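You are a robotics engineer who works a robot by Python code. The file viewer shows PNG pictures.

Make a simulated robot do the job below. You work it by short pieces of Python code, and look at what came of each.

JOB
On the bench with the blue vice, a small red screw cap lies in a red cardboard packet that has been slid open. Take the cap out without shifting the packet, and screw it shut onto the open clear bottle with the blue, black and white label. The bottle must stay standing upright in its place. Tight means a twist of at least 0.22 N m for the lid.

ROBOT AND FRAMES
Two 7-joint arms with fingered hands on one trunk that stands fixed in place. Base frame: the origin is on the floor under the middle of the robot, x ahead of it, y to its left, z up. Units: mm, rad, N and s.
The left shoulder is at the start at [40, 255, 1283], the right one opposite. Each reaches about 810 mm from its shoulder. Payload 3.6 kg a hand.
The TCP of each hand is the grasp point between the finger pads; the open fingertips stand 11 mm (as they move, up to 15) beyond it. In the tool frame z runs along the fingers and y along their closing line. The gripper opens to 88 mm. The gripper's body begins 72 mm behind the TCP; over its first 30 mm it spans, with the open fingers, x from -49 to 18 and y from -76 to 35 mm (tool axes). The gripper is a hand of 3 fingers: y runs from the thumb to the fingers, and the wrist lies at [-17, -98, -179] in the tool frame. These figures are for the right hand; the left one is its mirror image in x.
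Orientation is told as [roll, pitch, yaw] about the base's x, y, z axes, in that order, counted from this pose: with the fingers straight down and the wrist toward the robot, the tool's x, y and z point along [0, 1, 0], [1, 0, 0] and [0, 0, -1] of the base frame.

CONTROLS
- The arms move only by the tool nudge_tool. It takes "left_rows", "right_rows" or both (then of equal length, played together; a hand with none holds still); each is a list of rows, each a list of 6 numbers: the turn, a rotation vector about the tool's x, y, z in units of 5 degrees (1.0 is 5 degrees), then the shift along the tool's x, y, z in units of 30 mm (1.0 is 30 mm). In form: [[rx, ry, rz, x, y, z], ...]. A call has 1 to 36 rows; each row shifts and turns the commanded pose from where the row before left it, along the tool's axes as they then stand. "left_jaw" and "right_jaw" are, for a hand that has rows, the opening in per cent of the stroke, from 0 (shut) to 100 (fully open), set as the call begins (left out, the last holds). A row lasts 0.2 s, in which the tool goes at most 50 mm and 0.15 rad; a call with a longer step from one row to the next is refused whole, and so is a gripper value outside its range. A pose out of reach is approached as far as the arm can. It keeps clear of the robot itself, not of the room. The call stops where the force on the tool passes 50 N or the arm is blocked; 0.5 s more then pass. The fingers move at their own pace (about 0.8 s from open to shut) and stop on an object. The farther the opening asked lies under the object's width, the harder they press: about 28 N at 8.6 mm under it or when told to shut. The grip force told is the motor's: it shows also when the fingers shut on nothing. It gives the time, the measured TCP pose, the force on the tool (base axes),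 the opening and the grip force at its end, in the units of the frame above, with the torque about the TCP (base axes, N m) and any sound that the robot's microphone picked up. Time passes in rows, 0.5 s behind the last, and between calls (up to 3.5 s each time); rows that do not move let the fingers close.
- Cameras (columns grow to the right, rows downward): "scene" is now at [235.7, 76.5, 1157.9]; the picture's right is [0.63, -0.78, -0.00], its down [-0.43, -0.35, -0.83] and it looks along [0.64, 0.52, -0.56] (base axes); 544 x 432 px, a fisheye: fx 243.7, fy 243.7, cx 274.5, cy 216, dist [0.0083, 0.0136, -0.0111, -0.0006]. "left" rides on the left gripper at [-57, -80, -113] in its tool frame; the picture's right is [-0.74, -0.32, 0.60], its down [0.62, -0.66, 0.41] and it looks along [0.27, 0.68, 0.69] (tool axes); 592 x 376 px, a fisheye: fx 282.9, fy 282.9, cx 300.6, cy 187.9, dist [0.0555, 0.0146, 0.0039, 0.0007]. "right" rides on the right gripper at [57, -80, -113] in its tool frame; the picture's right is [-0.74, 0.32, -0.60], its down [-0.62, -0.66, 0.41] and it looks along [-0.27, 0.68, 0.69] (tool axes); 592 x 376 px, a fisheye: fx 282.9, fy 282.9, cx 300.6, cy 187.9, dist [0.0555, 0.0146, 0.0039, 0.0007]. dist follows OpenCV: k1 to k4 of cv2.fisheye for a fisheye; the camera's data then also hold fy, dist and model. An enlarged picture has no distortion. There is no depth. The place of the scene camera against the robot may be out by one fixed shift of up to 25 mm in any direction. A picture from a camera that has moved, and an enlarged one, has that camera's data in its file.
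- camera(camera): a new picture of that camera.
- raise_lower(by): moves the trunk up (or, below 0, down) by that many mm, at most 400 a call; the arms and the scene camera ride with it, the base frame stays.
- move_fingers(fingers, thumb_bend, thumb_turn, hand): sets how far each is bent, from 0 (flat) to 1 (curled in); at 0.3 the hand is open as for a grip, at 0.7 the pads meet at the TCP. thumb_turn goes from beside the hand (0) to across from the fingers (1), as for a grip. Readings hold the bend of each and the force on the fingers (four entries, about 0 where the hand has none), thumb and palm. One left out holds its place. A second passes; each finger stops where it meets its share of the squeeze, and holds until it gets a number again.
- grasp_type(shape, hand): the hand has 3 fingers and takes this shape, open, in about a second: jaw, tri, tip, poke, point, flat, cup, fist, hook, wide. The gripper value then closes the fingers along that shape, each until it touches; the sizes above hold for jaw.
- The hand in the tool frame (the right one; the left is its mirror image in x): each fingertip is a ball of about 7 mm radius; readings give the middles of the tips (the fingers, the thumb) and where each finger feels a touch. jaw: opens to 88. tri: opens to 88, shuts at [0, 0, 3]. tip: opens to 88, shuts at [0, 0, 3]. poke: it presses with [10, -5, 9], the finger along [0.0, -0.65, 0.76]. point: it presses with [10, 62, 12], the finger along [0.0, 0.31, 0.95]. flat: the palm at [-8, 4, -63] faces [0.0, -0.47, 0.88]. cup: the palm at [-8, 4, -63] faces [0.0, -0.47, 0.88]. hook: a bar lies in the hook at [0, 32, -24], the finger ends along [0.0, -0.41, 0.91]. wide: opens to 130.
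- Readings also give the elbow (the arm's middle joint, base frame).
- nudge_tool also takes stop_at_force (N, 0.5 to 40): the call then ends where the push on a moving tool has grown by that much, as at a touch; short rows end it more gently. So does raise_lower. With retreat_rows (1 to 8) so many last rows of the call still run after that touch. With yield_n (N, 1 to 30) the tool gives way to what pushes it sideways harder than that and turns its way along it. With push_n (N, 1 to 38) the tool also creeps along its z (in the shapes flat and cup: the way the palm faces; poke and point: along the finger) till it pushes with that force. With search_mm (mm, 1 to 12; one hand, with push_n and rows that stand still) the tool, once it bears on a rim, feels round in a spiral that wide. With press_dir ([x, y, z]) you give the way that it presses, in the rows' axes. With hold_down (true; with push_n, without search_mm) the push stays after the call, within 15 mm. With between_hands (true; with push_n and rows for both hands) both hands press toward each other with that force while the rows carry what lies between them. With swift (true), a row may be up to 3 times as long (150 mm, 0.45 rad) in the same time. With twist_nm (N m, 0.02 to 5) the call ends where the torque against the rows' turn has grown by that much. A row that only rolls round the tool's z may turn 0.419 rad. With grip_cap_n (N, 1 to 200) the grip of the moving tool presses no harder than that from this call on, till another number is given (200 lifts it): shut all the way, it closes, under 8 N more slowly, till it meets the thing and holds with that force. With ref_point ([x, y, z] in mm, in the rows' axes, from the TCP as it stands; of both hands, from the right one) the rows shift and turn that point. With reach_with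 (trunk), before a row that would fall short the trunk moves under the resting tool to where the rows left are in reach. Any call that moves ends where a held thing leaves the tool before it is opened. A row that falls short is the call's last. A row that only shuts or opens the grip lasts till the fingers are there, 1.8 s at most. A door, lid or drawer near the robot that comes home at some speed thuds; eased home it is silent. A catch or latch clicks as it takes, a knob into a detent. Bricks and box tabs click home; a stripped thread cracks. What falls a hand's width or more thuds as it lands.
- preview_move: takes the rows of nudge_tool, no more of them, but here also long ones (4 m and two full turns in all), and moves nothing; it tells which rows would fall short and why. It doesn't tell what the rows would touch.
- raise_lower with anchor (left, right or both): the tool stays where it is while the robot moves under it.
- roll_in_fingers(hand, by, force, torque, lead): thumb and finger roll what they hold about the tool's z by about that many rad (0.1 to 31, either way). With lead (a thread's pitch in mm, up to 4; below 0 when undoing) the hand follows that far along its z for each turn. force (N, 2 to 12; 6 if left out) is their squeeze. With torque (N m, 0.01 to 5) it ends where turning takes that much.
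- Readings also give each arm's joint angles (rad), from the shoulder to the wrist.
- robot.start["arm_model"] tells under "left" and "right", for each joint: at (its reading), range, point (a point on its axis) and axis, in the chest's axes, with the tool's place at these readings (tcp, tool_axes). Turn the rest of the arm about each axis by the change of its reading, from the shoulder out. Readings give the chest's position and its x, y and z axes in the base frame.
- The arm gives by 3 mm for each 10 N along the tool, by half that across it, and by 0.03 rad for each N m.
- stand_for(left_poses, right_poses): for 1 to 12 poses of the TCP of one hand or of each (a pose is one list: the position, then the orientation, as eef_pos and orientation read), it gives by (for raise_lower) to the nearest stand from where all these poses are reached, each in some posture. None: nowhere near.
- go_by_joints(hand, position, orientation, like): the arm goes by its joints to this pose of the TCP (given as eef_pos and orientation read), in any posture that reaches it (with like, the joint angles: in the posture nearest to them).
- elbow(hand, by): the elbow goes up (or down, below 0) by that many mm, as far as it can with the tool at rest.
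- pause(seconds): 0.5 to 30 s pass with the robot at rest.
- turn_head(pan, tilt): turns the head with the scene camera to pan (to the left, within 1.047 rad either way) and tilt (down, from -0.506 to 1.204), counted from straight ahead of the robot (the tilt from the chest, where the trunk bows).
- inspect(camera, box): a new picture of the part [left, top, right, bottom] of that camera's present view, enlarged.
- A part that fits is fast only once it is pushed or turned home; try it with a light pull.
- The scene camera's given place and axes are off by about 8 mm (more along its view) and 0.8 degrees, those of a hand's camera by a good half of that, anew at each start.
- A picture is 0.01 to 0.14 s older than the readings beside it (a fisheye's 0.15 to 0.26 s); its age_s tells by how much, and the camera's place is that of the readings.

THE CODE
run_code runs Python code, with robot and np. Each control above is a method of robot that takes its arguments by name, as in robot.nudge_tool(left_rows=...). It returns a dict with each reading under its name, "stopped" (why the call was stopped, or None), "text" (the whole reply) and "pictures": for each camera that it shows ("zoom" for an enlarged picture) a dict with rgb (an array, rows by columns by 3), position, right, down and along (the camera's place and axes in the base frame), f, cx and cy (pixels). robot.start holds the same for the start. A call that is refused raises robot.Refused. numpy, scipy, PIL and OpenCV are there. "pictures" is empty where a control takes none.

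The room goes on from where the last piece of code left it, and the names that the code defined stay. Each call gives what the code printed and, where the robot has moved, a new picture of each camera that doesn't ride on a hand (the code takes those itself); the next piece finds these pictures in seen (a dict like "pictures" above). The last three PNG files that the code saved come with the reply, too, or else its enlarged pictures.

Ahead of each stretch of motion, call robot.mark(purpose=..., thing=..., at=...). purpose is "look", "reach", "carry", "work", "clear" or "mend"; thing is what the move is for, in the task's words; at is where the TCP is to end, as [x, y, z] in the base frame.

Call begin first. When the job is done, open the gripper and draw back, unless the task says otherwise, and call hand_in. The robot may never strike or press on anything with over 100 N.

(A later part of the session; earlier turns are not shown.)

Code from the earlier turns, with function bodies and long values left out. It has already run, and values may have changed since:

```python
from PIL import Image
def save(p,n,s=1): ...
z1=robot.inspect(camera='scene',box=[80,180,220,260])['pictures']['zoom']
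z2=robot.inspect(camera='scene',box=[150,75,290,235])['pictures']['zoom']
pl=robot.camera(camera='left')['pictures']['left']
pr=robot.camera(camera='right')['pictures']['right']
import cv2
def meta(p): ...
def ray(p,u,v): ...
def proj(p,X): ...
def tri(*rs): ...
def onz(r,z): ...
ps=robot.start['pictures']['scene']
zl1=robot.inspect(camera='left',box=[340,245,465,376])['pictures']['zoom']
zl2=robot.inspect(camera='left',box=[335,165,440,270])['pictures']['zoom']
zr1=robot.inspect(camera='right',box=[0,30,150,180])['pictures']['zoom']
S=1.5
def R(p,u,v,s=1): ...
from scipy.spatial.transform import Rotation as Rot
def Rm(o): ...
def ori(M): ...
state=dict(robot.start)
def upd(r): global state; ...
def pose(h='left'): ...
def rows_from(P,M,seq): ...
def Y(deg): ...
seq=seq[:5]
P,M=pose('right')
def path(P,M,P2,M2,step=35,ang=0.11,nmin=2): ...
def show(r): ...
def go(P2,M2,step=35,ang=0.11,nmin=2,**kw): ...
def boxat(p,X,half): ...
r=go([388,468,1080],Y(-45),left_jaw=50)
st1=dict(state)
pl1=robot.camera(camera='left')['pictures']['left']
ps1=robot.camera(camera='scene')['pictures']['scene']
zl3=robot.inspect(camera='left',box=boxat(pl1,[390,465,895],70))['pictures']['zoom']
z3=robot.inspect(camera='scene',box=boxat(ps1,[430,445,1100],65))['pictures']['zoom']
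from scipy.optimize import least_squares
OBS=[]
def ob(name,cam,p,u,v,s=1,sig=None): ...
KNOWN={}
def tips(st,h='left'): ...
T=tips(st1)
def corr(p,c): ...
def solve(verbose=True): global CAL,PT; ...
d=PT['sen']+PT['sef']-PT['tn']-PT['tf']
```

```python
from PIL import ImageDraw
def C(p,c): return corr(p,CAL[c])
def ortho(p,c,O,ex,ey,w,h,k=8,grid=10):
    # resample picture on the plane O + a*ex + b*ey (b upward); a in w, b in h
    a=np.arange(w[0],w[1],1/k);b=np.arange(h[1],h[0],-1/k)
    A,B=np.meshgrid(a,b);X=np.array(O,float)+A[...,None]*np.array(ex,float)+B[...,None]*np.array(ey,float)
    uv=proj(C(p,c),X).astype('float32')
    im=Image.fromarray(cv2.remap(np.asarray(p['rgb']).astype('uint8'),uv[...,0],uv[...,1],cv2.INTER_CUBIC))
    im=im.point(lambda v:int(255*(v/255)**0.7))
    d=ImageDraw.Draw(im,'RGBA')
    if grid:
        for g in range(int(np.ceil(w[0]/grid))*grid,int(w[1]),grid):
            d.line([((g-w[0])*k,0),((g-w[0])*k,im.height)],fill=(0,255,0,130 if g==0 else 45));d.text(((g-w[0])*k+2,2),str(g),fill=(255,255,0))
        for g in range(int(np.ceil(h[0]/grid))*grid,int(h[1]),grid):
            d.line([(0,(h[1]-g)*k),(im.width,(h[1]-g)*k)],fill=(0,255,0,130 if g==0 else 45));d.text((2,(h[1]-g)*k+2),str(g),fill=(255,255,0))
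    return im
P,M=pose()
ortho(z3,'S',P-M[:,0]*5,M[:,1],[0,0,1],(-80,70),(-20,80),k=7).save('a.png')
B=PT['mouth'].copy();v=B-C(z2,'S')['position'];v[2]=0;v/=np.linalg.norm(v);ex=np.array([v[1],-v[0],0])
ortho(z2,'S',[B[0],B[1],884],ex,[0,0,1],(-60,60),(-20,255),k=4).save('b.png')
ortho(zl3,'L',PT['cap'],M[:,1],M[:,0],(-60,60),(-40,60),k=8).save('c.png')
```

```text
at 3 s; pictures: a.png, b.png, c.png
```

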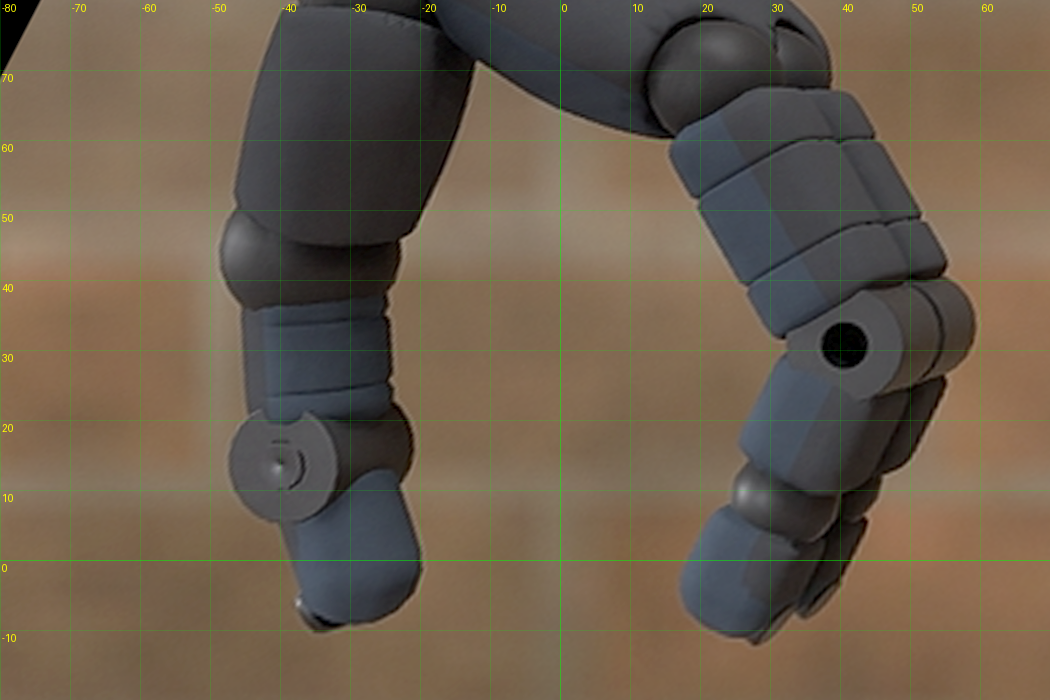

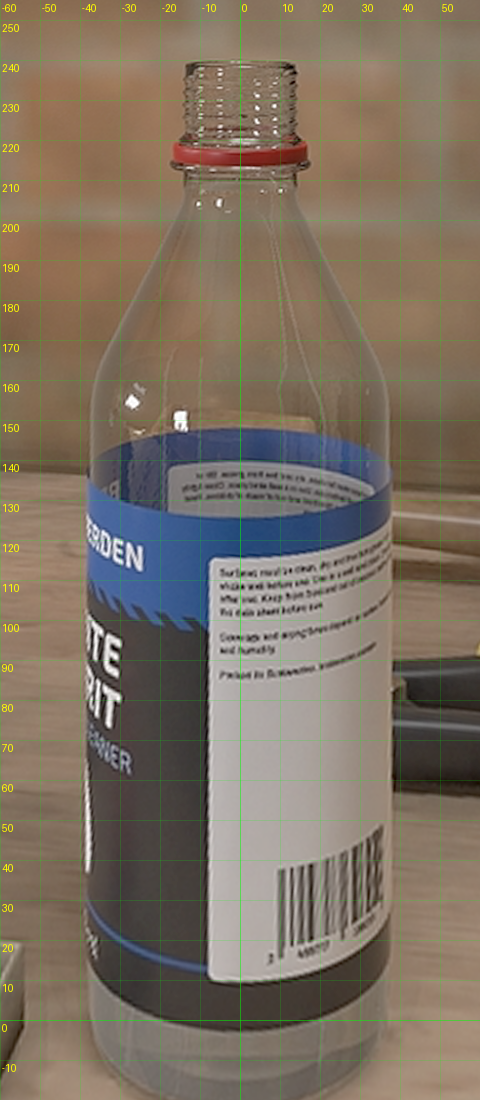

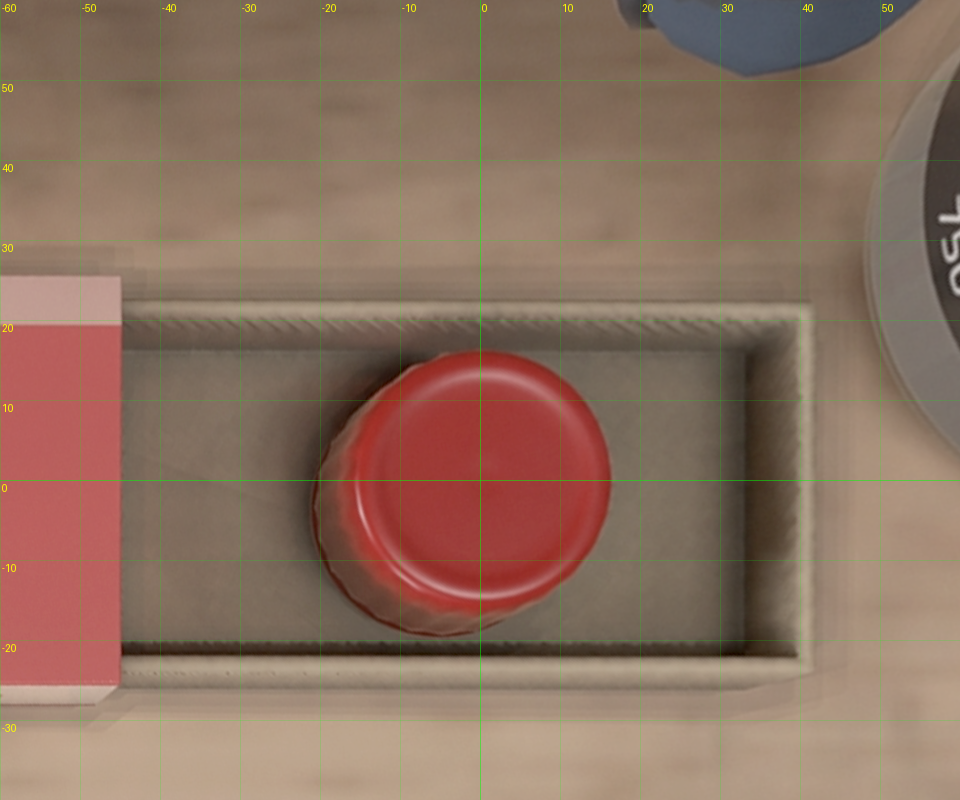

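```python
tgt=PT['cap'].copy(); tgt[:2]+= -0.7*np.array([.707,-.707])
r=go([tgt[0],tgt[1],932],Y(-45),step=30); show(r)
st2=dict(state)
pl2=robot.camera(camera='left')['pictures']['left']; ps2=robot.camera(camera='scene')['pictures']['scene']
P,M=pose()
zl4=robot.inspect(camera='left',box=boxat(pl2,P-[0,0,12],85))['pictures']['zoom'];save(zl4,'b.png',1.5)
z4=robot.inspect(camera='scene',box=boxat(ps2,P+[5,-5,0],45))['pictures']['zoom'];save(z4,'c.png',1.5)
ortho(z4,'S',P,M[:,1],[0,0,1],(-70,70),(-55,50),k=7).save('a.png')
for n in ('cap','tf','tn','sf','sn'): print(n,(proj(C(zl4,'L'),PT[n])*1.5).round(),(proj(C(z4,'S'),PT[n])*1.5).round())
for t in tips(state): print('tip',(proj(C(zl4,'L'),t)*1.5).round(),(proj(C(z4,'S'),t)*1.5).round())
```

```text
t 4.8
stopped None
left_eef_pos [388.6, 466.4, 931.8]
left_orientation [-0.002, 0.001, -0.788]
left_ft_force [-0.4, -0.8, -0.2]
left_torque [0.0, -0.01, 0.01]
left_finger_gap 43.6
left_grip_force 0.1
left_fingertips [[-10.5, 28.8, 3.0], [10.4, 28.4, 2.8], [-0.2, -30.6, 2.2]]
left_finger forces [0.1, 0.0, 0.0, 0.1, 0.0, 0.1]
left_joint angles [-0.061, 0.867, 0.272, 1.676, 1.381, -1.319, -0.906]
chest position [22.9, 2.7, 1284.0]
cap [476. 406.] [466. 488.]
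tf [273. 273.] [667. 444.]
tn [506.  75.] [630. 549.]
sf [462. 893.] [314. 449.]
sn [869. 640.] [236. 571.]
tip [381. 144.] [549. 442.]
tip [261. 247.] [569. 396.]
tip [495. 626.] [301. 428.]
at 5 s; pictures: scene, b.png, c.png, a.png
```

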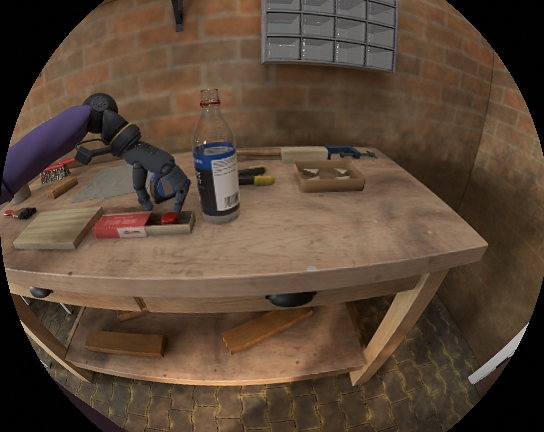

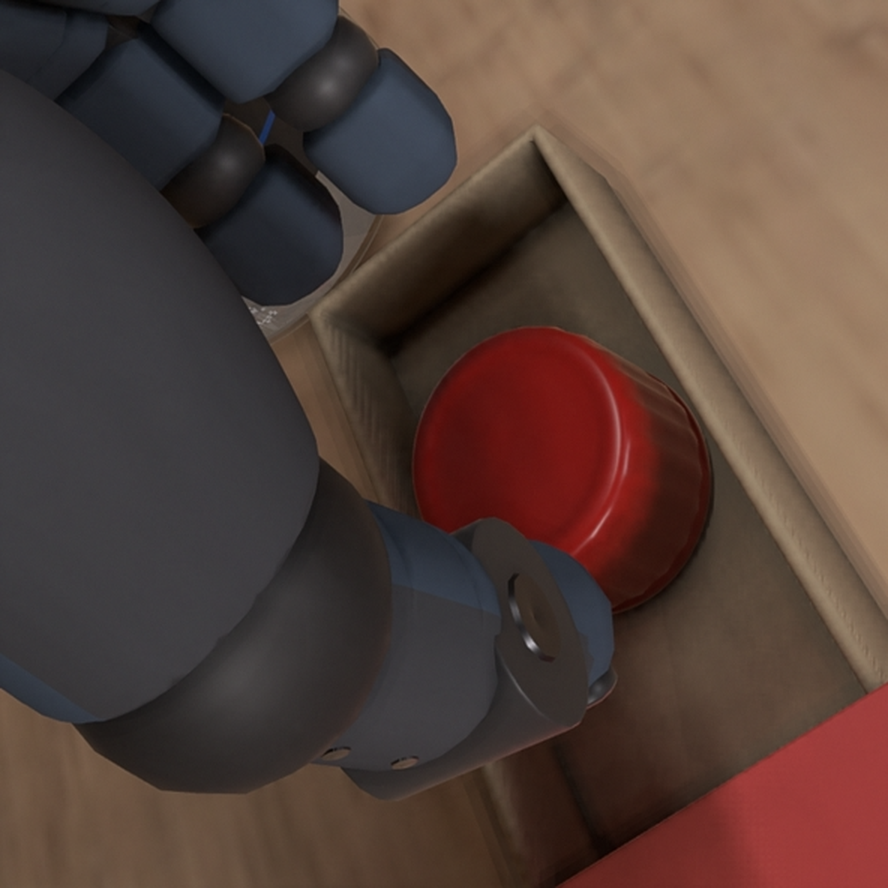

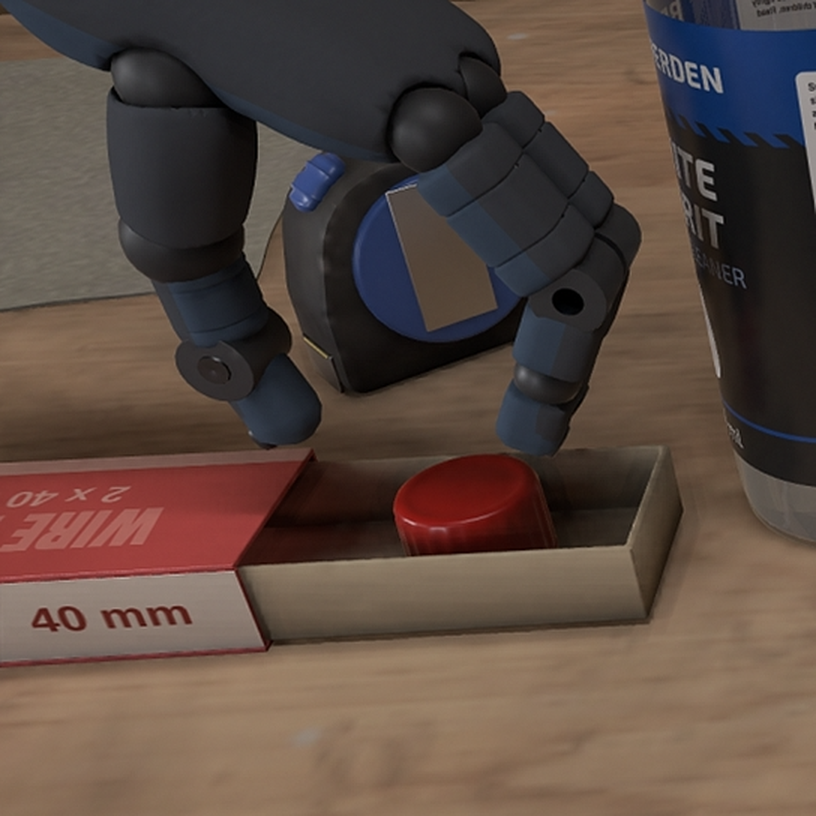

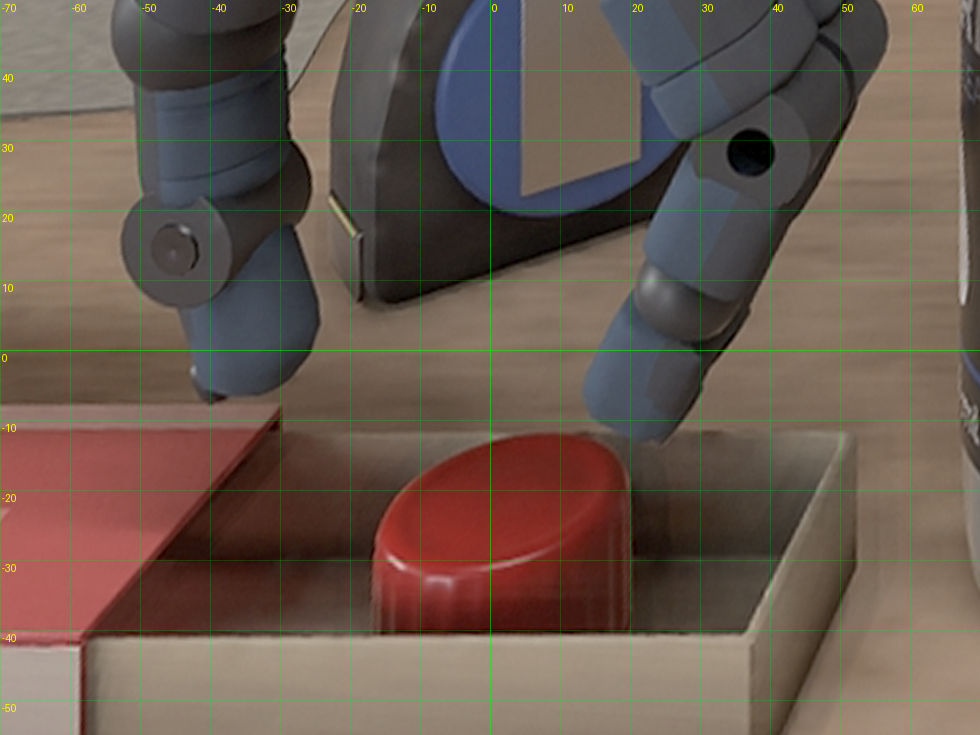

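```python
ob('tf','L',zl4,310,314,S);ob('tn','L',zl4,537,125,S);ob('cap','L',zl4,517,443,S,2);ob('tnb','L',zl4,611,181,S,3)
ob('tf','S',z4,666,446,S);ob('tn','S',z4,628,548,S);ob('tnb','S',z4,648,619,S);ob('sf','S',z4,314,450,S);ob('sn','S',z4,236,571,S);ob('cap','S',z4,466,489,S);ob('spot','S',z4,306,739,S,2)
T=tips(st2);KNOWN.update(i2=T[0],m2=T[1],t2=T[2])
ob('i2','S',z4,530,427,S,3);ob('t2','S',z4,287,413,S,3)
ob('i2','L',zl4,394,150,S,5);ob('m2','L',zl4,278,240,S,5)
solve()
P,M=pose()
for n in ('cap','tf','tn','sf','sn'): print(n,((PT[n]-P)@M).round(1))
```

```text
{'L': array([-1.705, -1.572, -8.732,  0.029, -0.231,  0.098]), 'R': array([  4.442,   2.09 , -12.523,  -0.108,   0.196,   0.29 ]), 'S': array([-0.183,  2.344,  8.29 , -0.463, -0.208, -0.433])}
cap [391.  465.5 902. ] [0.7 0.9 1.1]
corner [758.3 -94.1 880.1] [4.2 3.5 3.2]
drop [448.2 438.7 939.3] [1.5 0.9 2.6]
espot [472.5 199.7 882.4] [1.5 1.2 1.9]
mouth [ 485.6  421.5 1121.8] [0.7 0.9 0.9]
pin [616.8 514.2 897.1] [1.8 1.7 2.6]
ring [ 485.4  421.5 1099.6] [0.9 1.1 1.2]
sef [285.6 607.2 900.6] [1.1 1.7 1.8]
sen [249.3 570.6 900.6] [1.  1.5 1.6]
sf [377.  517.9 899.1] [0.8 1.  1.2]
sn [338.8 479.6 899.4] [0.7 0.9 1.1]
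spot [329.4 440.3 875.9] [0.7 0.9 1.3]
spot2 [664.1 167.2 885.5] [2.7 2.  2.8]
tf [439.6 452.1 896.6] [0.8 0.9 1. ]
tn [405.  417.4 897.9] [0.7 0.9 1. ]
tnb [405.5 417.6 875.3] [0.8 0.9 1.1]
[('tf', 'L', [-2.0, -0.9]), ('tf', 'R', [0.4, -1.6]), ('tf', 'L', [2.7, 6.0]), ('tn', 'L', [-3.2, 0.3]), ('tn', 'S', [-1.9, -0.1]), ('tn', 'L', [0.9, 6.0]), ('tnb', 'R', [-1.5, 0.7]), ('cap', 'L', [0.5, 2.2]), ('sf', 'L', [1.3, 0.3]), ('sn', 'L', [-1.7, 0.1]), ('spot', 'L', [1.6, 0.4]), ('drop', 'L', [-2.7, -0.6]), ('t1', 'S', [-1.3, -2.5]), ('i1', 'L', [1.3, 2.7]), ('m1', 'L', [1.0, 3.0]), ('tf', 'L', [0.5, -1.9]), ('tn', 'L', [-1.0, -2.5]), ('cap', 'L', [-1.0, -2.5]), ('tnb', 'L', [-1.9, -0.7]), ('i2', 'S', [1.8, -1.8]), ('t2', 'S', [1.8, -1.9]), ('i2', 'L', [0.1, 2.6]), ('m2', 'L', [0.4, 3.5])]
cap [ 1.1  2.3 29.8]
tf [26.1 46.2 35.1]
tn [-22.8  46.3  33.9]
sf [ 28.1 -44.7  32.7]
sn [-25.9 -44.4  32.5]
at 5 s; pictures: none, as the robot has not moved
```

```python
zl5=robot.inspect(camera='left',box=boxat(pl2,P+M@[0,28,3],45))['pictures']['zoom']
zl6=robot.inspect(camera='left',box=boxat(pl2,P+M@[-8,-35,-10],50))['pictures']['zoom']
save(zl5,'a.png',1.5);save(zl6,'b.png',1.5);save(pl2,'c.png',2)
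print(meta(zl5),meta(zl6),meta(pl2))
for p in (pl,pl1,pl2):
    st={id(pl):robot.start,id(pl1):st1,id(pl2):st2}[id(p)]
    Mq=Rm(st['left_orientation']);print((p['position']-np.array(st['left_eef_pos']))@Mq,p['right']@Mq,p['down']@Mq,p['along']@Mq)
```

```text
{'position': array([ 291.5,  484. , 1045.4]), 'right': array([-0.747, -0.293, -0.597]), 'down': array([-0.027,  0.911, -0.412]), 'along': array([ 0.665, -0.292, -0.688]), 'f': 1820.2, 'cx': 373.1, 'cy': 182.0, 'age_s': 0.23} {'position': array([ 291.5,  484. , 1045.4]), 'right': array([-0.747, -0.293, -0.597]), 'down': array([-0.027,  0.911, -0.412]), 'along': array([ 0.665, -0.292, -0.688]), 'f': 1449.7, 'cx': 144.9, 'cy': -254.1, 'age_s': 0.23} {'position': array([ 291.5,  484. , 1045.4]), 'right': array([-0.747, -0.293, -0.597]), 'down': array([-0.027,  0.911, -0.412]), 'along': array([ 0.665, -0.292, -0.688]), 'f': 282.9, 'cx': 300.6, 'cy': 187.9, 'fy': 282.9, 'dist': array([0.056, 0.015, 0.004, 0.001]), 'model': 'fisheye', 'age_s': 0.23}
[ -56.794  -81.956 -112.561] [-0.736 -0.317  0.598] [ 0.621 -0.667  0.411] [0.269 0.674 0.688]
[ -56.76   -79.022 -113.843] [-0.735 -0.319  0.599] [ 0.624 -0.664  0.411] [0.266 0.676 0.687]
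[ -56.653  -81.072 -113.406] [-0.735 -0.319  0.599] [ 0.624 -0.664  0.412] [0.267 0.676 0.687]
at 5 s; pictures: a.png, b.png, c.png
```

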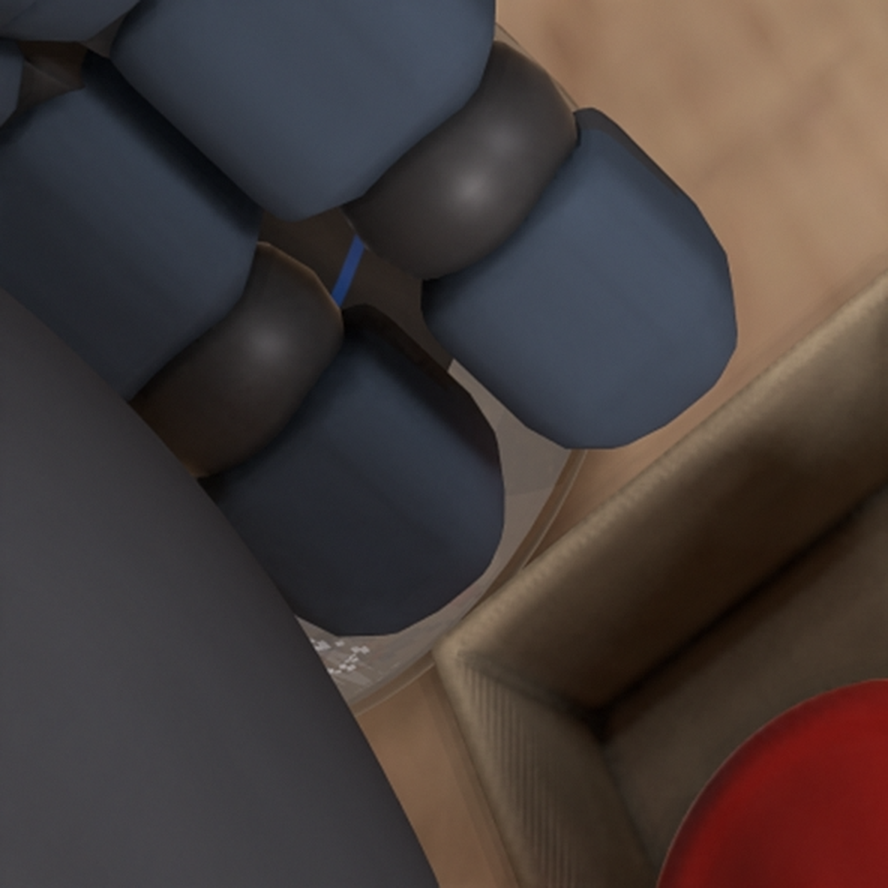

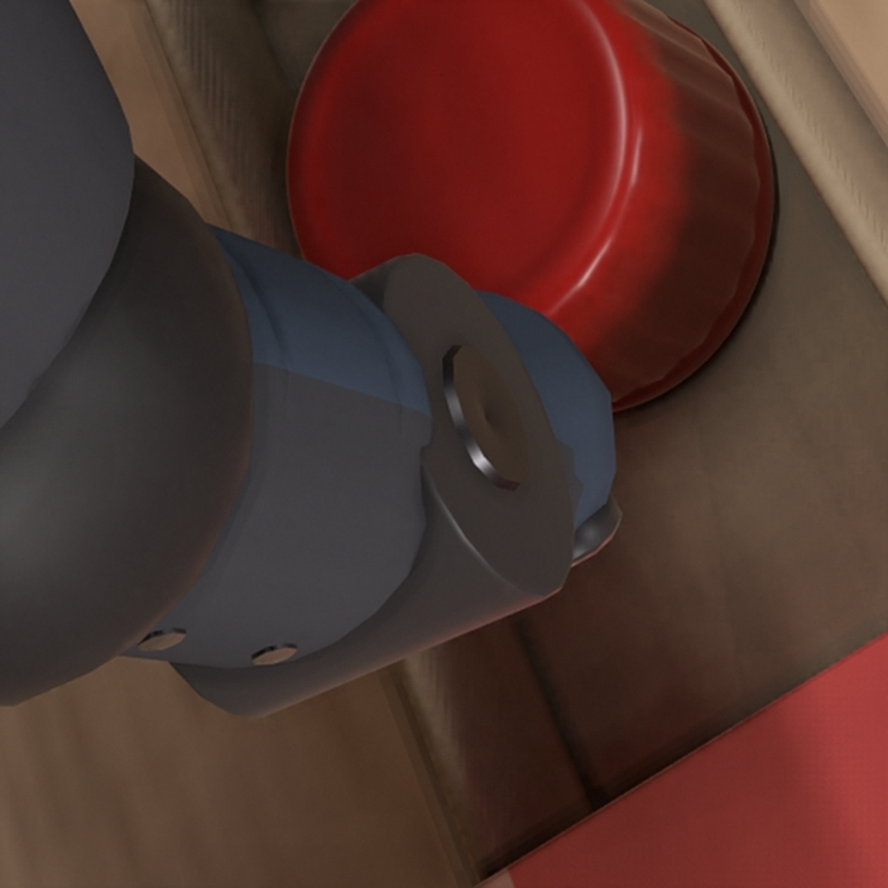

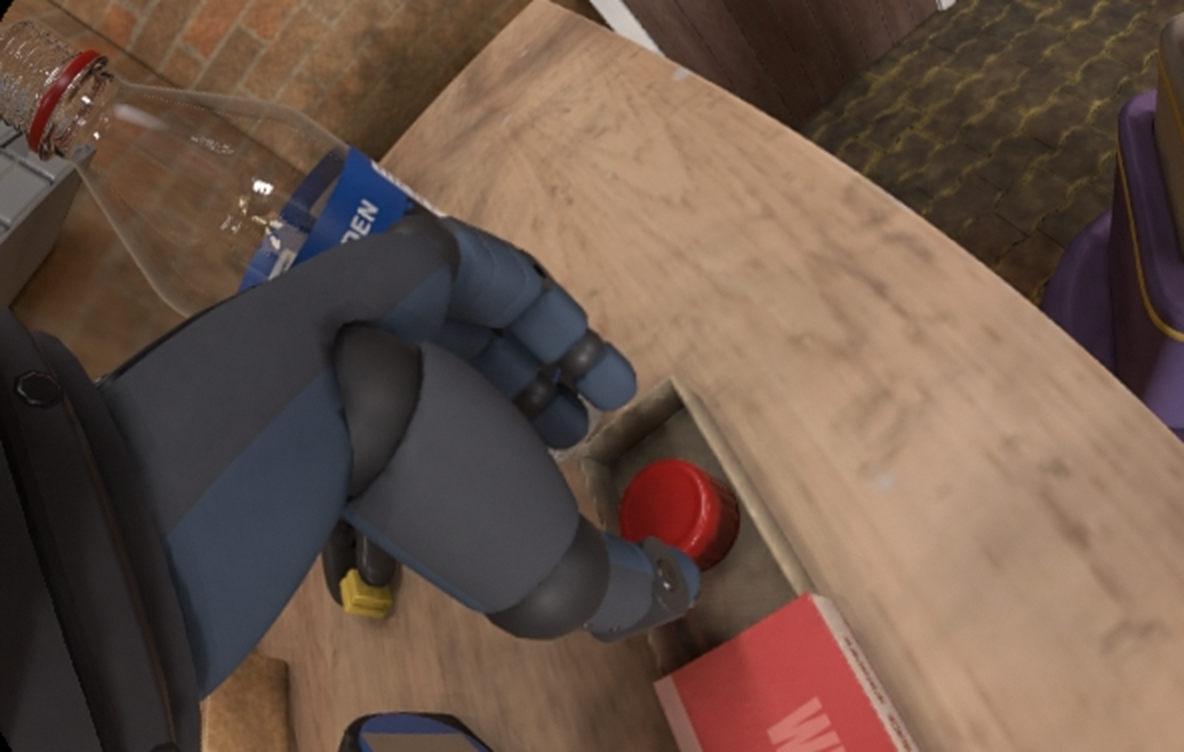

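```python
OBS=[o for o in OBS if o[0] not in KNOWN]
STS={'0':dict(robot.start),'1':st1,'2':st2}
PICST={}
def reg(k,*pics):
    for p in pics: PICST[id(p)]=k
reg('0',pl,pr,ps,z1,z2,zl1,zl2,zr1);reg('1',pl1,ps1,zl3,z3);reg('2',pl2,ps2,zl4,zl5,zl6,z4)
TOOL={'@i':([-10.5,28.8,3],1.0),'@m':([10.4,28.4,2.8],1.0),'@t':([-.2,-30.6,2.2],1.5),'@boss':([-11,-38,-14],15),'@dot':([-19,44,-31],15)}
ob('@i','S',z3,449,567,S,2.5);ob('@t','S',z3,288,567,S,2.5);ob('@i','S',z4,530,427,S,3);ob('@t','S',z4,289,414,S,3)
ob('@i','L',zl5,612,325,S,6);ob('@m','L',zl5,384,512,S,6)
ob('@boss','L',zl6,488,417,S,2);ob('@boss','S',z3,228,518,S,1.);ob('@boss','S',z4,213,371,S,1.)
ob('@dot','S',z3,469,454,S,.7);ob('@dot','S',z4,567,301,S,.7)
ob('spot','L',pl2,882,482,2);ob('sf','L',pl2,654,683,2);ob('sn','L',pl2,809,593,2);ob('espot','L',pl2,682,74,2);ob('ring','L',pl2,66,102,2,2)
def corr(p,c,e=np.zeros(6)):
    A=np.array([p['right'],p['down'],p['along']],float).T
    U,_,Vt=np.linalg.svd(A);A=U@Vt
    A2=A@Rot.from_rotvec(np.radians(c[3:6]+e[3:6])).as_matrix()
    q=dict(p);q.update(position=np.array(p['position'])+A@c[:3]+e[:3],right=A2[:,0],down=A2[:,1],along=A2[:,2],f=p['f']*(1+c[6]/100))
    if 'fy' in q:q['fy']=q['f']
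    return q
def solve(fs=1.0,verbose=True):
    global CAL,PT,ERR
    names=sorted({o[0] for o in OBS}); ks=sorted(STS)
    X0=[np.array(TOOL[n][0],float) if n in TOOL else tri(*[ray(o[2],o[3],o[4]) for o in OBS if o[0]==n])[0] for n in names]
    pri=np.array([3,3,5,.35,.35,.35,fs]*2+[14,14,16,.6,.6,.6,fs]+[.8,.8,.8,.08,.08,.08,.8,.8,.8,.5,.5,.5]*len(ks)); n0=len(pri)
    def un(x):
        Cc={'L':x[:7],'R':x[7:14],'S':x[14:21]};E={k:x[21+12*i:33+12*i] for i,k in enumerate(ks)}
        return Cc,E,{n:x[n0+3*i:n0+3+3*i] for i,n in enumerate(names)}
    PM={k:(np.array(STS[k]['left_eef_pos']),Rm(STS[k]['left_orientation'])) for k in ks}
    def f(x):
        Cc,E,P=un(x);res=[];cache={}
        for n,c,p,u,v,s in OBS:
            k=PICST[id(p)];e=E[k]
            if id(p) not in cache: cache[id(p)]=corr(p,Cc[c],e[:6] if c=='L' else (np.r_[e[9:12],0,0,0] if c=='S' else np.zeros(6)))
            X=P[n]
            if n in TOOL: X=PM[k][0]+e[6:9]+PM[k][1]@X
            res.append((proj(cache[id(p)],X)-[u,v])/s)
        res.append(x[:n0]/pri)
        for n in names:
            if n in TOOL: res.append((P[n]-TOOL[n][0])/TOOL[n][1])
        for k in ks: # hand camera rides on the hand
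            pc=[o[2] for o in OBS if o[1]=='L' and PICST[id(o[2])]==k]
            if pc: res.append(((pc[0]['position']+E[k][:3]-PM[k][0]-E[k][6:9])@PM[k][1]-[-56.7,-80.3,-113.2])/.4)
        return np.concatenate(res)
    sol=least_squares(f,np.concatenate([np.zeros(n0)]+X0),loss='soft_l1',f_scale=2,x_scale='jac')
    CAL,ERR,PT=un(sol.x);sd=np.sqrt(np.diag(np.linalg.inv(sol.jac.T@sol.jac)))
    print('cost',sol.cost,CAL);print(ERR)
    for i,n in enumerate(names): print(n,PT[n].round(1),sd[n0+3*i:n0+3+3*i].round(1))
    rr=sol.fun[:2*len(OBS)].reshape(-1,2)
    print([(o[0],o[1],PICST[id(o[2])],x.round(1).tolist()) for o,x in zip(OBS,rr) if np.abs(x).max()>1.5])
def C(p,c):
    e=ERR.get(PICST.get(id(p)),np.zeros(12))
    return corr(p,CAL[c],e[:6] if c=='L' else (np.r_[e[9:12],0,0,0] if c=='S' else np.zeros(6)))
for fs in (0.01,1.5):
    solve(fs)
    P,M=pose()
    for n in ('cap','tf','tn','sf','sn'): print(n,((PT[n]-P-ERR['2'][6:9])@M).round(1))
```

```text
cost 50.25633477339564 {'L': array([-1.695,  1.221, -3.638, -0.092, -0.324,  0.016, -0.   ]), 'R': array([  2.326,   0.58 , -10.263,   0.004,   0.046,   0.29 ,  -0.   ]), 'S': array([-2.54 ,  3.455, 13.611, -0.33 , -0.261, -0.129,  0.   ])}
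{'0': array([ 0.993, -0.164,  0.72 ,  0.035,  0.011, -0.024, -0.535, -0.206,
        0.067, -0.046,  0.053, -0.018]), '1': array([-0.052,  0.894, -3.224, -0.107,  0.023,  0.038,  0.723, -0.068,
       -2.468, -0.264,  0.126, -0.025]), '2': array([-0.208, -0.412,  1.101,  0.052, -0.052, -0.013, -0.704,  0.126,
        1.221,  0.321, -0.173,  0.033])}
@boss [ -9.4 -38.5 -13.4] [0.9 0.9 1. ]
@dot [-19.   45.9 -31.9] [1.7 1.  1.1]
@i [-10.4  28.2   2.9] [0.8 0.8 0.8]
@m [ 9.9 28.8  2.7] [0.8 0.9 0.9]
@t [ -0.7 -30.4   3.7] [1.3 1.1 1.1]
cap [392.  468.1 901.6] [1.  0.9 1.3]
corner [766.1 -92.6 870.5] [4.3 3.5 3.6]
drop [451.5 442.  931.6] [1.6 1.  2.7]
espot [475.6 204.7 875.7] [1.5 1.4 1.8]
mouth [ 487.1  424.9 1119.3] [1.1 1.  1.3]
pin [617.3 517.5 896.1] [1.9 1.7 2.7]
ring [ 486.7  425.  1097.5] [1.1 1.1 1.3]
sef [287.4 608.4 901.4] [1.3 1.6 2. ]
sen [251.4 572.  901.4] [1.3 1.5 1.8]
sf [378.1 520.  899. ] [1.1 1.  1.4]
sn [340.5 482.5 898.9] [1.  1.  1.4]
spot [331.8 444.  874.9] [1.  1.  1.5]
spot2 [669.3 171.1 877.2] [2.8 2.1 3.1]
tf [440.  454.2 896.4] [1.  0.9 1.3]
tn [406.  420.2 897.4] [1.  0.9 1.3]
tnb [406.6 420.4 875.1] [1.  1.  1.4]
[('tn', 'L', '0', [-2.0, 0.7]), ('tnb', 'S', '0', [1.7, 0.0]), ('tnb', 'R', '0', [-1.5, 0.4]), ('tnb', 'L', '2', [-1.7, 0.1]), ('@i', 'S', '2', [0.5, -2.0]), ('spot', 'L', '2', [1.8, -0.2])]
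cap [ 4.   1.8 31.4]
tf [28.3 45.6 36.5]
tn [-19.8  45.7  35.6]
sf [ 30.8 -44.8  34.1]
sn [-22.3 -44.7  34.2]
cost 48.819053429118796 {'L': array([-1.413,  1.208, -2.882, -0.072, -0.387,  0.008, -0.408]), 'R': array([  2.682,   0.625, -10.352,   0.027,   0.138,   0.265,  -0.308]), 'S': array([-3.08 ,  1.512,  8.033, -0.587, -0.122, -0.19 ,  1.065])}
{'0': array([ 1.104, -0.192,  0.685,  0.041,  0.004, -0.029, -0.445, -0.229,
        0.038, -0.09 ,  0.046,  0.02 ]), '1': array([-0.126,  0.915, -2.83 , -0.108,  0.027,  0.044,  0.62 , -0.029,
       -2.043, -0.181,  0.076, -0.098]), '2': array([-0.213, -0.383,  1.037,  0.048, -0.051, -0.013, -0.682,  0.115,
        1.119,  0.28 , -0.116,  0.072])}
@boss [ -9.6 -38.5 -13.6] [0.9 0.9 1. ]
@dot [-19.5  45.9 -32.4] [1.8 1.  1.1]
@i [-10.4  28.2   2.9] [0.8 0.8 0.8]
@m [ 9.9 28.8  2.8] [0.8 0.9 0.9]
@t [ -0.7 -30.4   3.7] [1.3 1.1 1.1]
cap [392.1 468.  901.3] [1.  0.9 1.4]
corner [765.5 -92.9 872.2] [4.4 4.  4.2]
drop [451.7 441.9 931.6] [1.6 1.  2.7]
espot [475.5 204.1 875.9] [1.6 1.7 1.9]
mouth [ 487.   424.7 1119.8] [1.1 1.  1.3]
pin [617.6 517.6 896.3] [2.4 1.8 3.3]
ring [ 486.9  424.9 1097.8] [1.1 1.1 1.4]
sef [287.4 608.8 900.5] [1.4 1.7 2.1]
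sen [251.3 572.1 901.1] [1.3 1.5 1.9]
sf [378.3 520.1 898.3] [1.1 1.  1.5]
sn [340.4 482.4 898.7] [1.  1.  1.4]
spot [331.7 443.9 874.8] [1.  1.  1.5]
spot2 [669.1 170.6 878.3] [2.9 2.3 3.3]
tf [440.3 454.1 896. ] [1.  0.9 1.3]
tn [406.1 420.  897.2] [1.  0.9 1.3]
tnb [406.7 420.2 874.8] [1.  1.  1.4]
[('tn', 'L', '0', [-2.0, 0.8]), ('tnb', 'S', '0', [1.7, 0.0]), ('tnb', 'R', '0', [-1.6, 0.4]), ('tnb', 'L', '2', [-1.7, 0.1]), ('@i', 'S', '2', [0.4, -1.9]), ('spot', 'L', '2', [1.9, -0.2])]
cap [ 4.   1.9 31.6]
tf [28.4 45.8 36.8]
tn [-19.9  45.8  35.7]
sf [ 31.  -44.7  34.6]
sn [-22.4 -44.7  34.3]
at 5 s; pictures: none, as the robot has not moved
```

```python
rows=[[0,0,0,2.4/30,1.0/30,7/30],[0,0,0,1.3/30,0.4/30,9/30],[0,0,0,0,0,9/30],[0,0,0,0,0,8/30],[0,0,0,0,0,5/30]]
r=upd(robot.nudge_tool(left_rows=rows,stop_at_force=3)); show(r)
st3=dict(state)
pl3=robot.camera(camera='left')['pictures']['left']; ps3=robot.camera(camera='scene')['pictures']['scene']
P,M=pose()
zl7=robot.inspect(camera='left',box=boxat(pl3,P,85))['pictures']['zoom'];save(zl7,'b.png',1.5)
z5=robot.inspect(camera='scene',box=boxat(ps3,P+[5,-5,15],45))['pictures']['zoom'];save(z5,'c.png',1.5)
STS['3']=st3;reg('3',pl3,ps3,zl7,z5)
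```

```text
t 7.2
stopped stopped in row 5 (left hand): the force on the tool changed by as much as was asked; the commanded pose now lies on the row's line, as far along as the tool got
left_eef_pos [392.9, 467.6, 897.2]
left_orientation [-0.001, 0.001, -0.788]
left_ft_force [-0.6, 0.2, -0.2]
left_torque [0.01, 0.0, 0.0]
left_finger_gap 43.4
left_grip_force 0.1
left_fingertips [[-10.5, 28.8, 3.0], [10.4, 28.4, 2.8], [-0.2, -30.6, 2.2]]
left_finger forces [0.1, 0.0, 0.0, 0.0, 0.3, 0.0]
left_joint angles [-0.037, 0.826, 0.215, 1.587, 1.353, -1.267, -0.983]
chest position [22.9, 2.6, 1284.0]
at 7 s; pictures: scene, b.png, c.png
```

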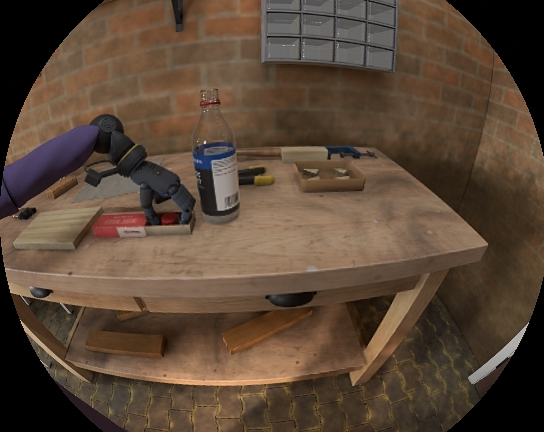

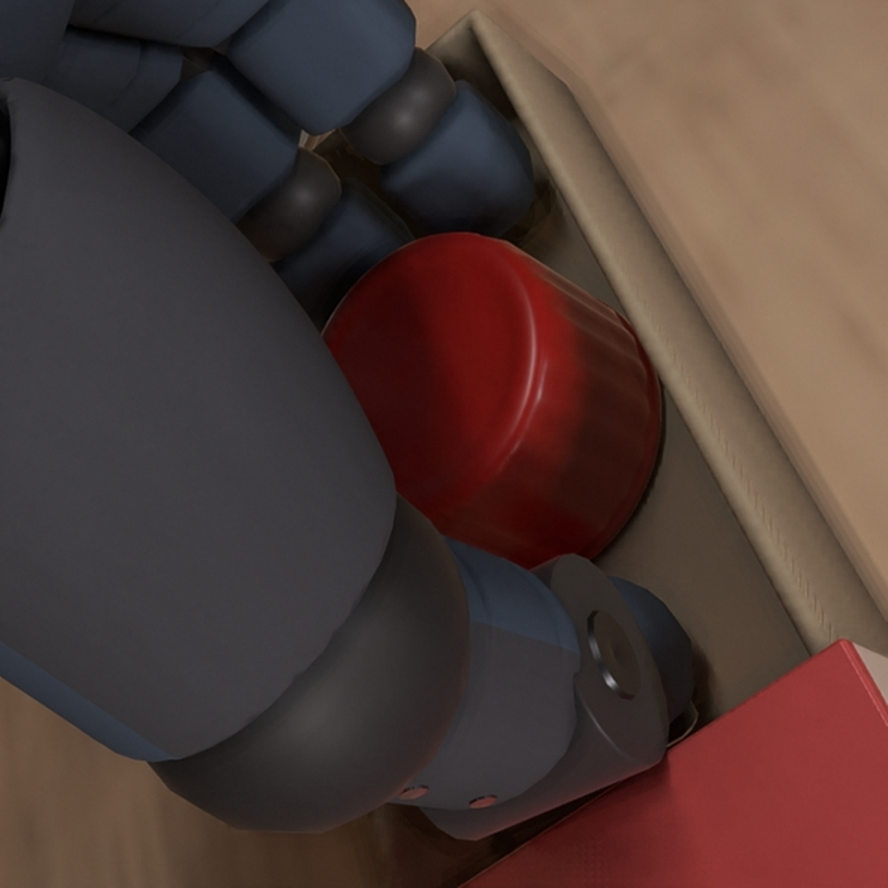

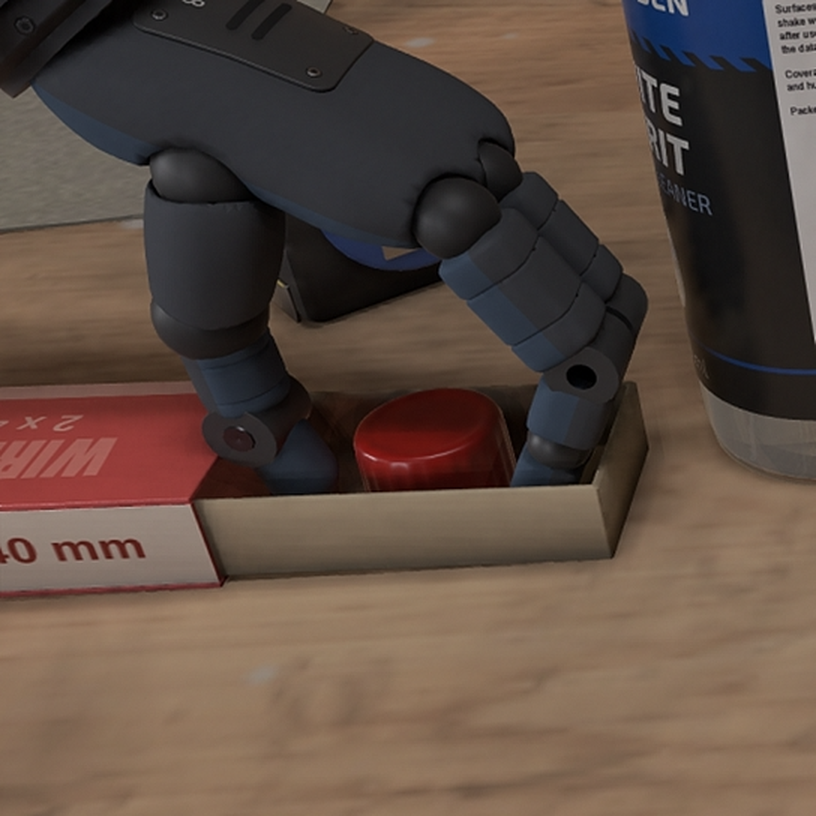

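```python
for n,a in (('tf',(636,383)),('tn',(598,485)),('tnb',(614,556)),('sn',(191,503)),('cap',(428,424)),('spot',(262,673))):
    print(n,((proj(C(z5,'S'),PT[n])+.5)*1.5-.5).round(1),a)
    ob(n,'S',z5,*a,S)
ob('@dot','S',z5,580,377,S,.7);ob('@boss','S',z5,238,439,S,1)
ob('tn','L',zl7,475,9,S);ob('sn','L',zl7,842,639,S);ob('@boss','L',zl7,616,652,S,1.5)
solve(0.01)
P,M=pose()
for n in ('cap','tf','tn','sf','sn'): print(n,((PT[n]-P-ERR['3'][6:9])@M).round(1))
def circ(c,r,ax=np.array([0,0,1.]),n=72):
    a=np.cross(ax,[1,0,0]);a/=np.linalg.norm(a);b=np.cross(ax,a);t=np.linspace(0,2*np.pi,n+1)[:,None]
    return np.array(c)+r*(np.cos(t)*a+np.sin(t)*b)
def overlay(p,c,curves,name,s=1.5):
    im=Image.fromarray(np.asarray(p['rgb']).astype('uint8'));im=im.resize((int(im.width*s),int(im.height*s)),Image.LANCZOS).point(lambda v:int(255*(v/255)**0.75));d=ImageDraw.Draw(im)
    for X,col in curves:
        uv=(proj(C(p,c),X)+.5)*s-.5;d.line([tuple(q) for q in uv],fill=col,width=1)
    im.save(name)
cv=[(circ(PT['cap']-[0,0,1],16),'lime'),(circ(PT['cap']-[0,0,23],16.8),'yellow')]
overlay(zl7,'L',cv,'a.png');overlay(z5,'S',cv,'b.png')
```

```text
tf [631.9 376. ] (636, 383)
tn [593.6 482.8] (598, 485)
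tnb [614.  554.9] (614, 556)
sn [190.2 505.8] (191, 503)
cap [426.4 421.3] (428, 424)
spot [266.  674.6] (262, 673)
cost 70.2077854996355 {'L': array([-1.341,  1.554, -2.313,  0.012, -0.426,  0.013, -0.   ]), 'R': array([ 0.745, -0.023, -9.972,  0.108,  0.049,  0.353, -0.   ]), 'S': array([-3.785,  2.133, 15.813, -0.077, -0.262, -0.159,  0.   ])}
{'0': array([ 0.964, -0.222,  0.573,  0.039,  0.032, -0.022, -0.559, -0.253,
       -0.051, -0.017, -0.071, -0.032]), '1': array([ 0.261,  0.873, -1.829, -0.088,  0.015,  0.051,  1.021, -0.071,
       -1.071, -0.23 ,  0.04 , -0.169]), '2': array([ 0.335, -0.632,  4.041,  0.073, -0.068, -0.004, -0.13 , -0.122,
        4.239,  0.328, -0.25 ,  0.009]), '3': array([-0.441,  0.111, -0.975, -0.028, -0.002, -0.022, -1.508,  0.344,
       -0.746, -0.067,  0.296,  0.183])}
@boss [ -9.6 -38.2 -13.5] [0.9 0.8 0.9]
@dot [-19.4  45.7 -32. ] [1.4 0.9 1. ]
@i [-10.4  28.1   2.8] [0.8 0.8 0.8]
@m [ 9.8 28.8  2.8] [0.8 0.9 0.9]
@t [ -0.6 -30.2   3.5] [1.3 1.1 1.1]
cap [392.5 467.6 905.1] [0.9 0.9 1.2]
corner [763.  -88.  875.2] [4.1 3.3 3.4]
drop [451.6 441.8 934.6] [1.6 0.9 2.6]
espot [475.4 206.4 879.7] [1.5 1.3 1.6]
mouth [ 486.4  424.8 1121.1] [1.  1.  1.2]
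pin [616.  516.6 900.3] [1.8 1.7 2.6]
ring [ 486.3  424.9 1099.4] [1.1 1.1 1.3]
sef [288.9 606.8 904.9] [1.3 1.5 1.8]
sen [253.2 570.7 904.7] [1.2 1.5 1.7]
sf [378.7 518.9 902.7] [1.  0.9 1.3]
sn [341.7 482.  903. ] [1.  0.9 1.2]
spot [332.7 443.9 879.6] [1.  0.9 1.3]
spot2 [667.5 172.9 881.5] [2.7 2.  3. ]
tf [440.3 453.8 899.7] [1.  0.9 1.2]
tn [406.4 419.9 900.9] [0.9 0.9 1.1]
tnb [407.  420.3 879.1] [1.  1.  1.3]
[('tn', 'L', '0', [-1.6, 0.6]), ('tnb', 'R', '0', [-2.1, 0.2]), ('sn', 'L', '1', [-1.9, 0.0]), ('tn', 'L', '2', [-0.5, -1.6]), ('tnb', 'L', '2', [-1.8, 0.0]), ('@i', 'S', '2', [0.5, -1.8]), ('spot', 'L', '2', [1.7, -0.4]), ('sn', 'L', '2', [-2.3, -0.2]), ('tf', 'S', '3', [-0.8, -2.2])]
cap [ 0.5  1.  -8.7]
tf [24.7 44.5 -3.4]
tn [-23.2  44.7  -4.5]
sf [ 27.  -45.1  -6.2]
sn [-25.3 -45.   -6.4]
at 7 s; pictures: a.png, b.png
```

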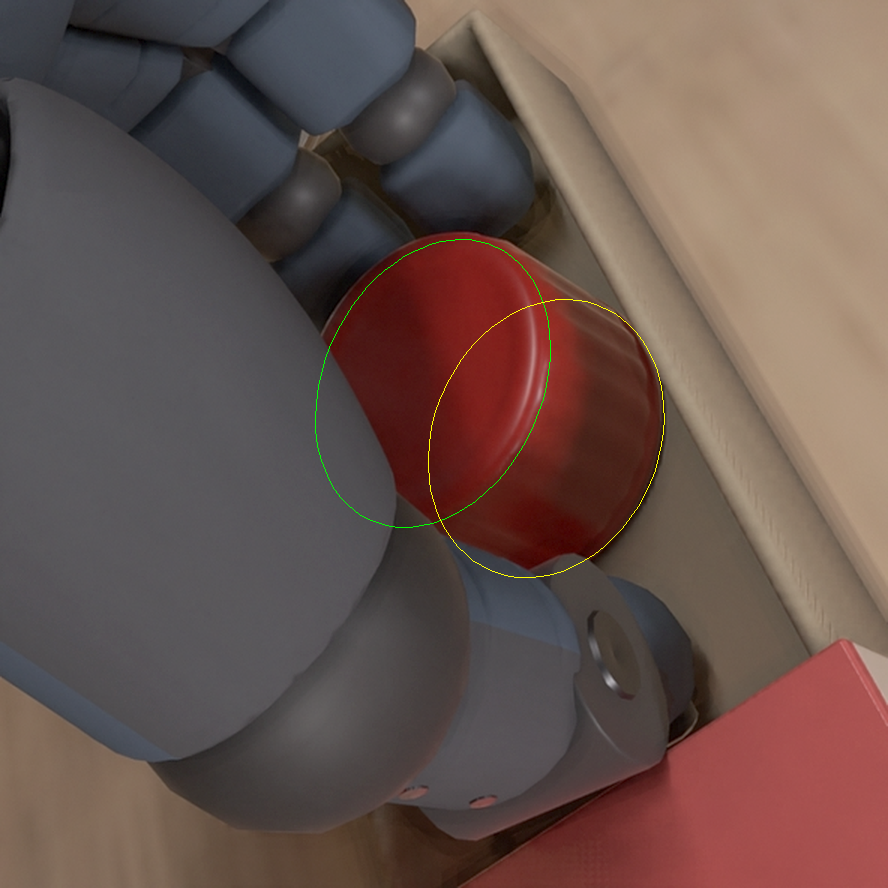

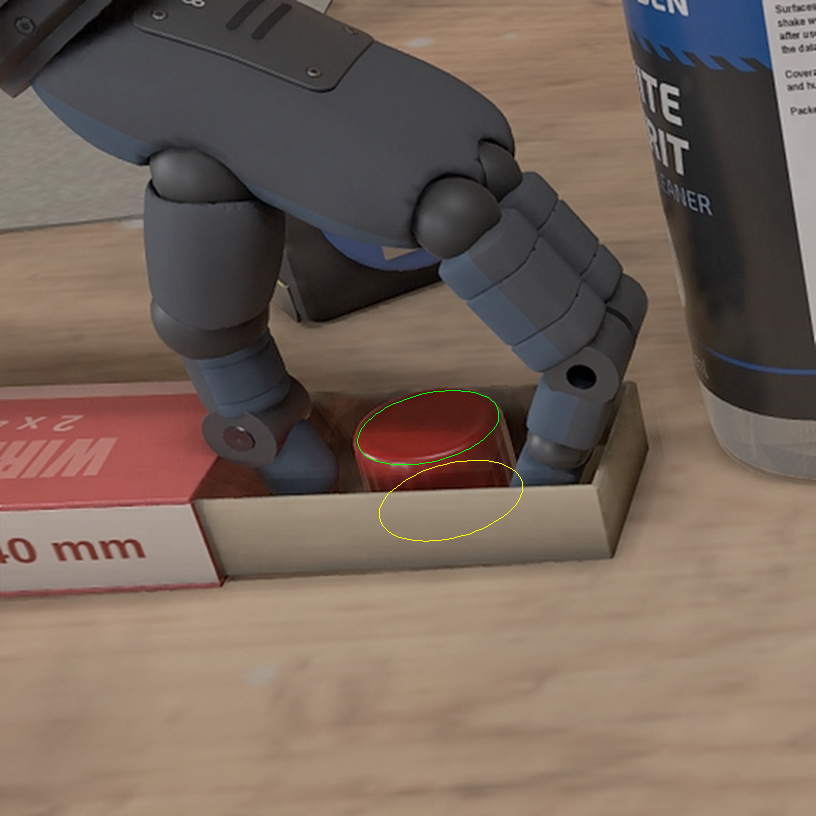

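```python
r=upd(robot.nudge_tool(left_rows=[[0,0,0,0,0.3/30,-1.2/30],[0]*6,[0]*6,[0]*6],left_jaw=0)); print(r['text'])
st4=dict(state)
pl4=robot.camera(camera='left')['pictures']['left']; ps4=robot.camera(camera='scene')['pictures']['scene']
P,M=pose()
zl8=robot.inspect(camera='left',box=boxat(pl3,P,85))['pictures']['zoom'];save(zl8,'b.png',1.5)
z6=robot.inspect(camera='scene',box=boxat(ps3,np.array(st3['left_eef_pos'])+[5,-5,15],45))['pictures']['zoom'];save(z6,'c.png',1.5)
```

```text
t: 8.4
left_eef_pos: [393.2, 468.0, 897.6]
left_orientation: [-0.001, 0.001, -0.788]
left_ft_force: [-0.9, -1.1, 0.1]
left_mean force: [-0.06, 0.41, 0.27]
left_torque: [-0.02, 0.01, -0.02]
left_finger_gap: 27.1
left_grip_force: 27.9
left_shape: jaw
left_bend: [0.58, 0.58, 1.0]
left_finger forces: [6.7, 11.4, 0.0, 0.0, 18.0, 0.1]
left_fingertips: [[-10.3, 19.8, 3.4], [10.4, 20.4, 3.2], [-0.8, -21.5, 2.3]]
left_touch: [[-6.8, 15.9, 3.2], [8.5, 15.6, 3.4], [-1.2, -16.5, 2.9]]
left_joint angles: [-0.035, 0.826, 0.215, 1.587, 1.354, -1.269, -0.984]
left_elbow: [49.6, 491.1, 1074.0]
right_eef_pos: [437.4, 63.5, 1290.7]
right_orientation: [-0.001, 0.002, 0.0]
right_ft_force: [-0.3, -0.6, 0.6]
right_mean force: [-0.23, 0.22, 0.11]
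right_torque: [0.02, -0.01, 0.01]
right_finger_gap: 87.5
right_grip_force: 0.1
right_shape: jaw
right_bend: [0.3, 0.3, 0.97]
right_finger forces: [0.0, 0.0, 0.0, 0.0, 0.1, 0.0]
right_fingertips: [[10.2, 51.2, 2.9], [-10.3, 51.1, 3.5], [-0.8, -51.8, 0.8]]
right_joint angles: [2.093, 0.045, -1.463, 1.588, -1.745, 1.674, -1.618]
right_elbow: [316.6, -239.6, 1428.7]
left joints allow a turn about the tool's z of: [2.443, -4.887]
trunk travel left (down, up): [-426.0, 332.0]
chest position: [22.9, 2.7, 1284.0]
chest axes: [[0.9986, -0.0001, -0.053], [0.0, 1.0, -0.0015], [0.053, 0.0015, 0.9986]]
head pan, tilt: [0.684, 0.59]
at 8 s; pictures: scene, b.png, c.png
```

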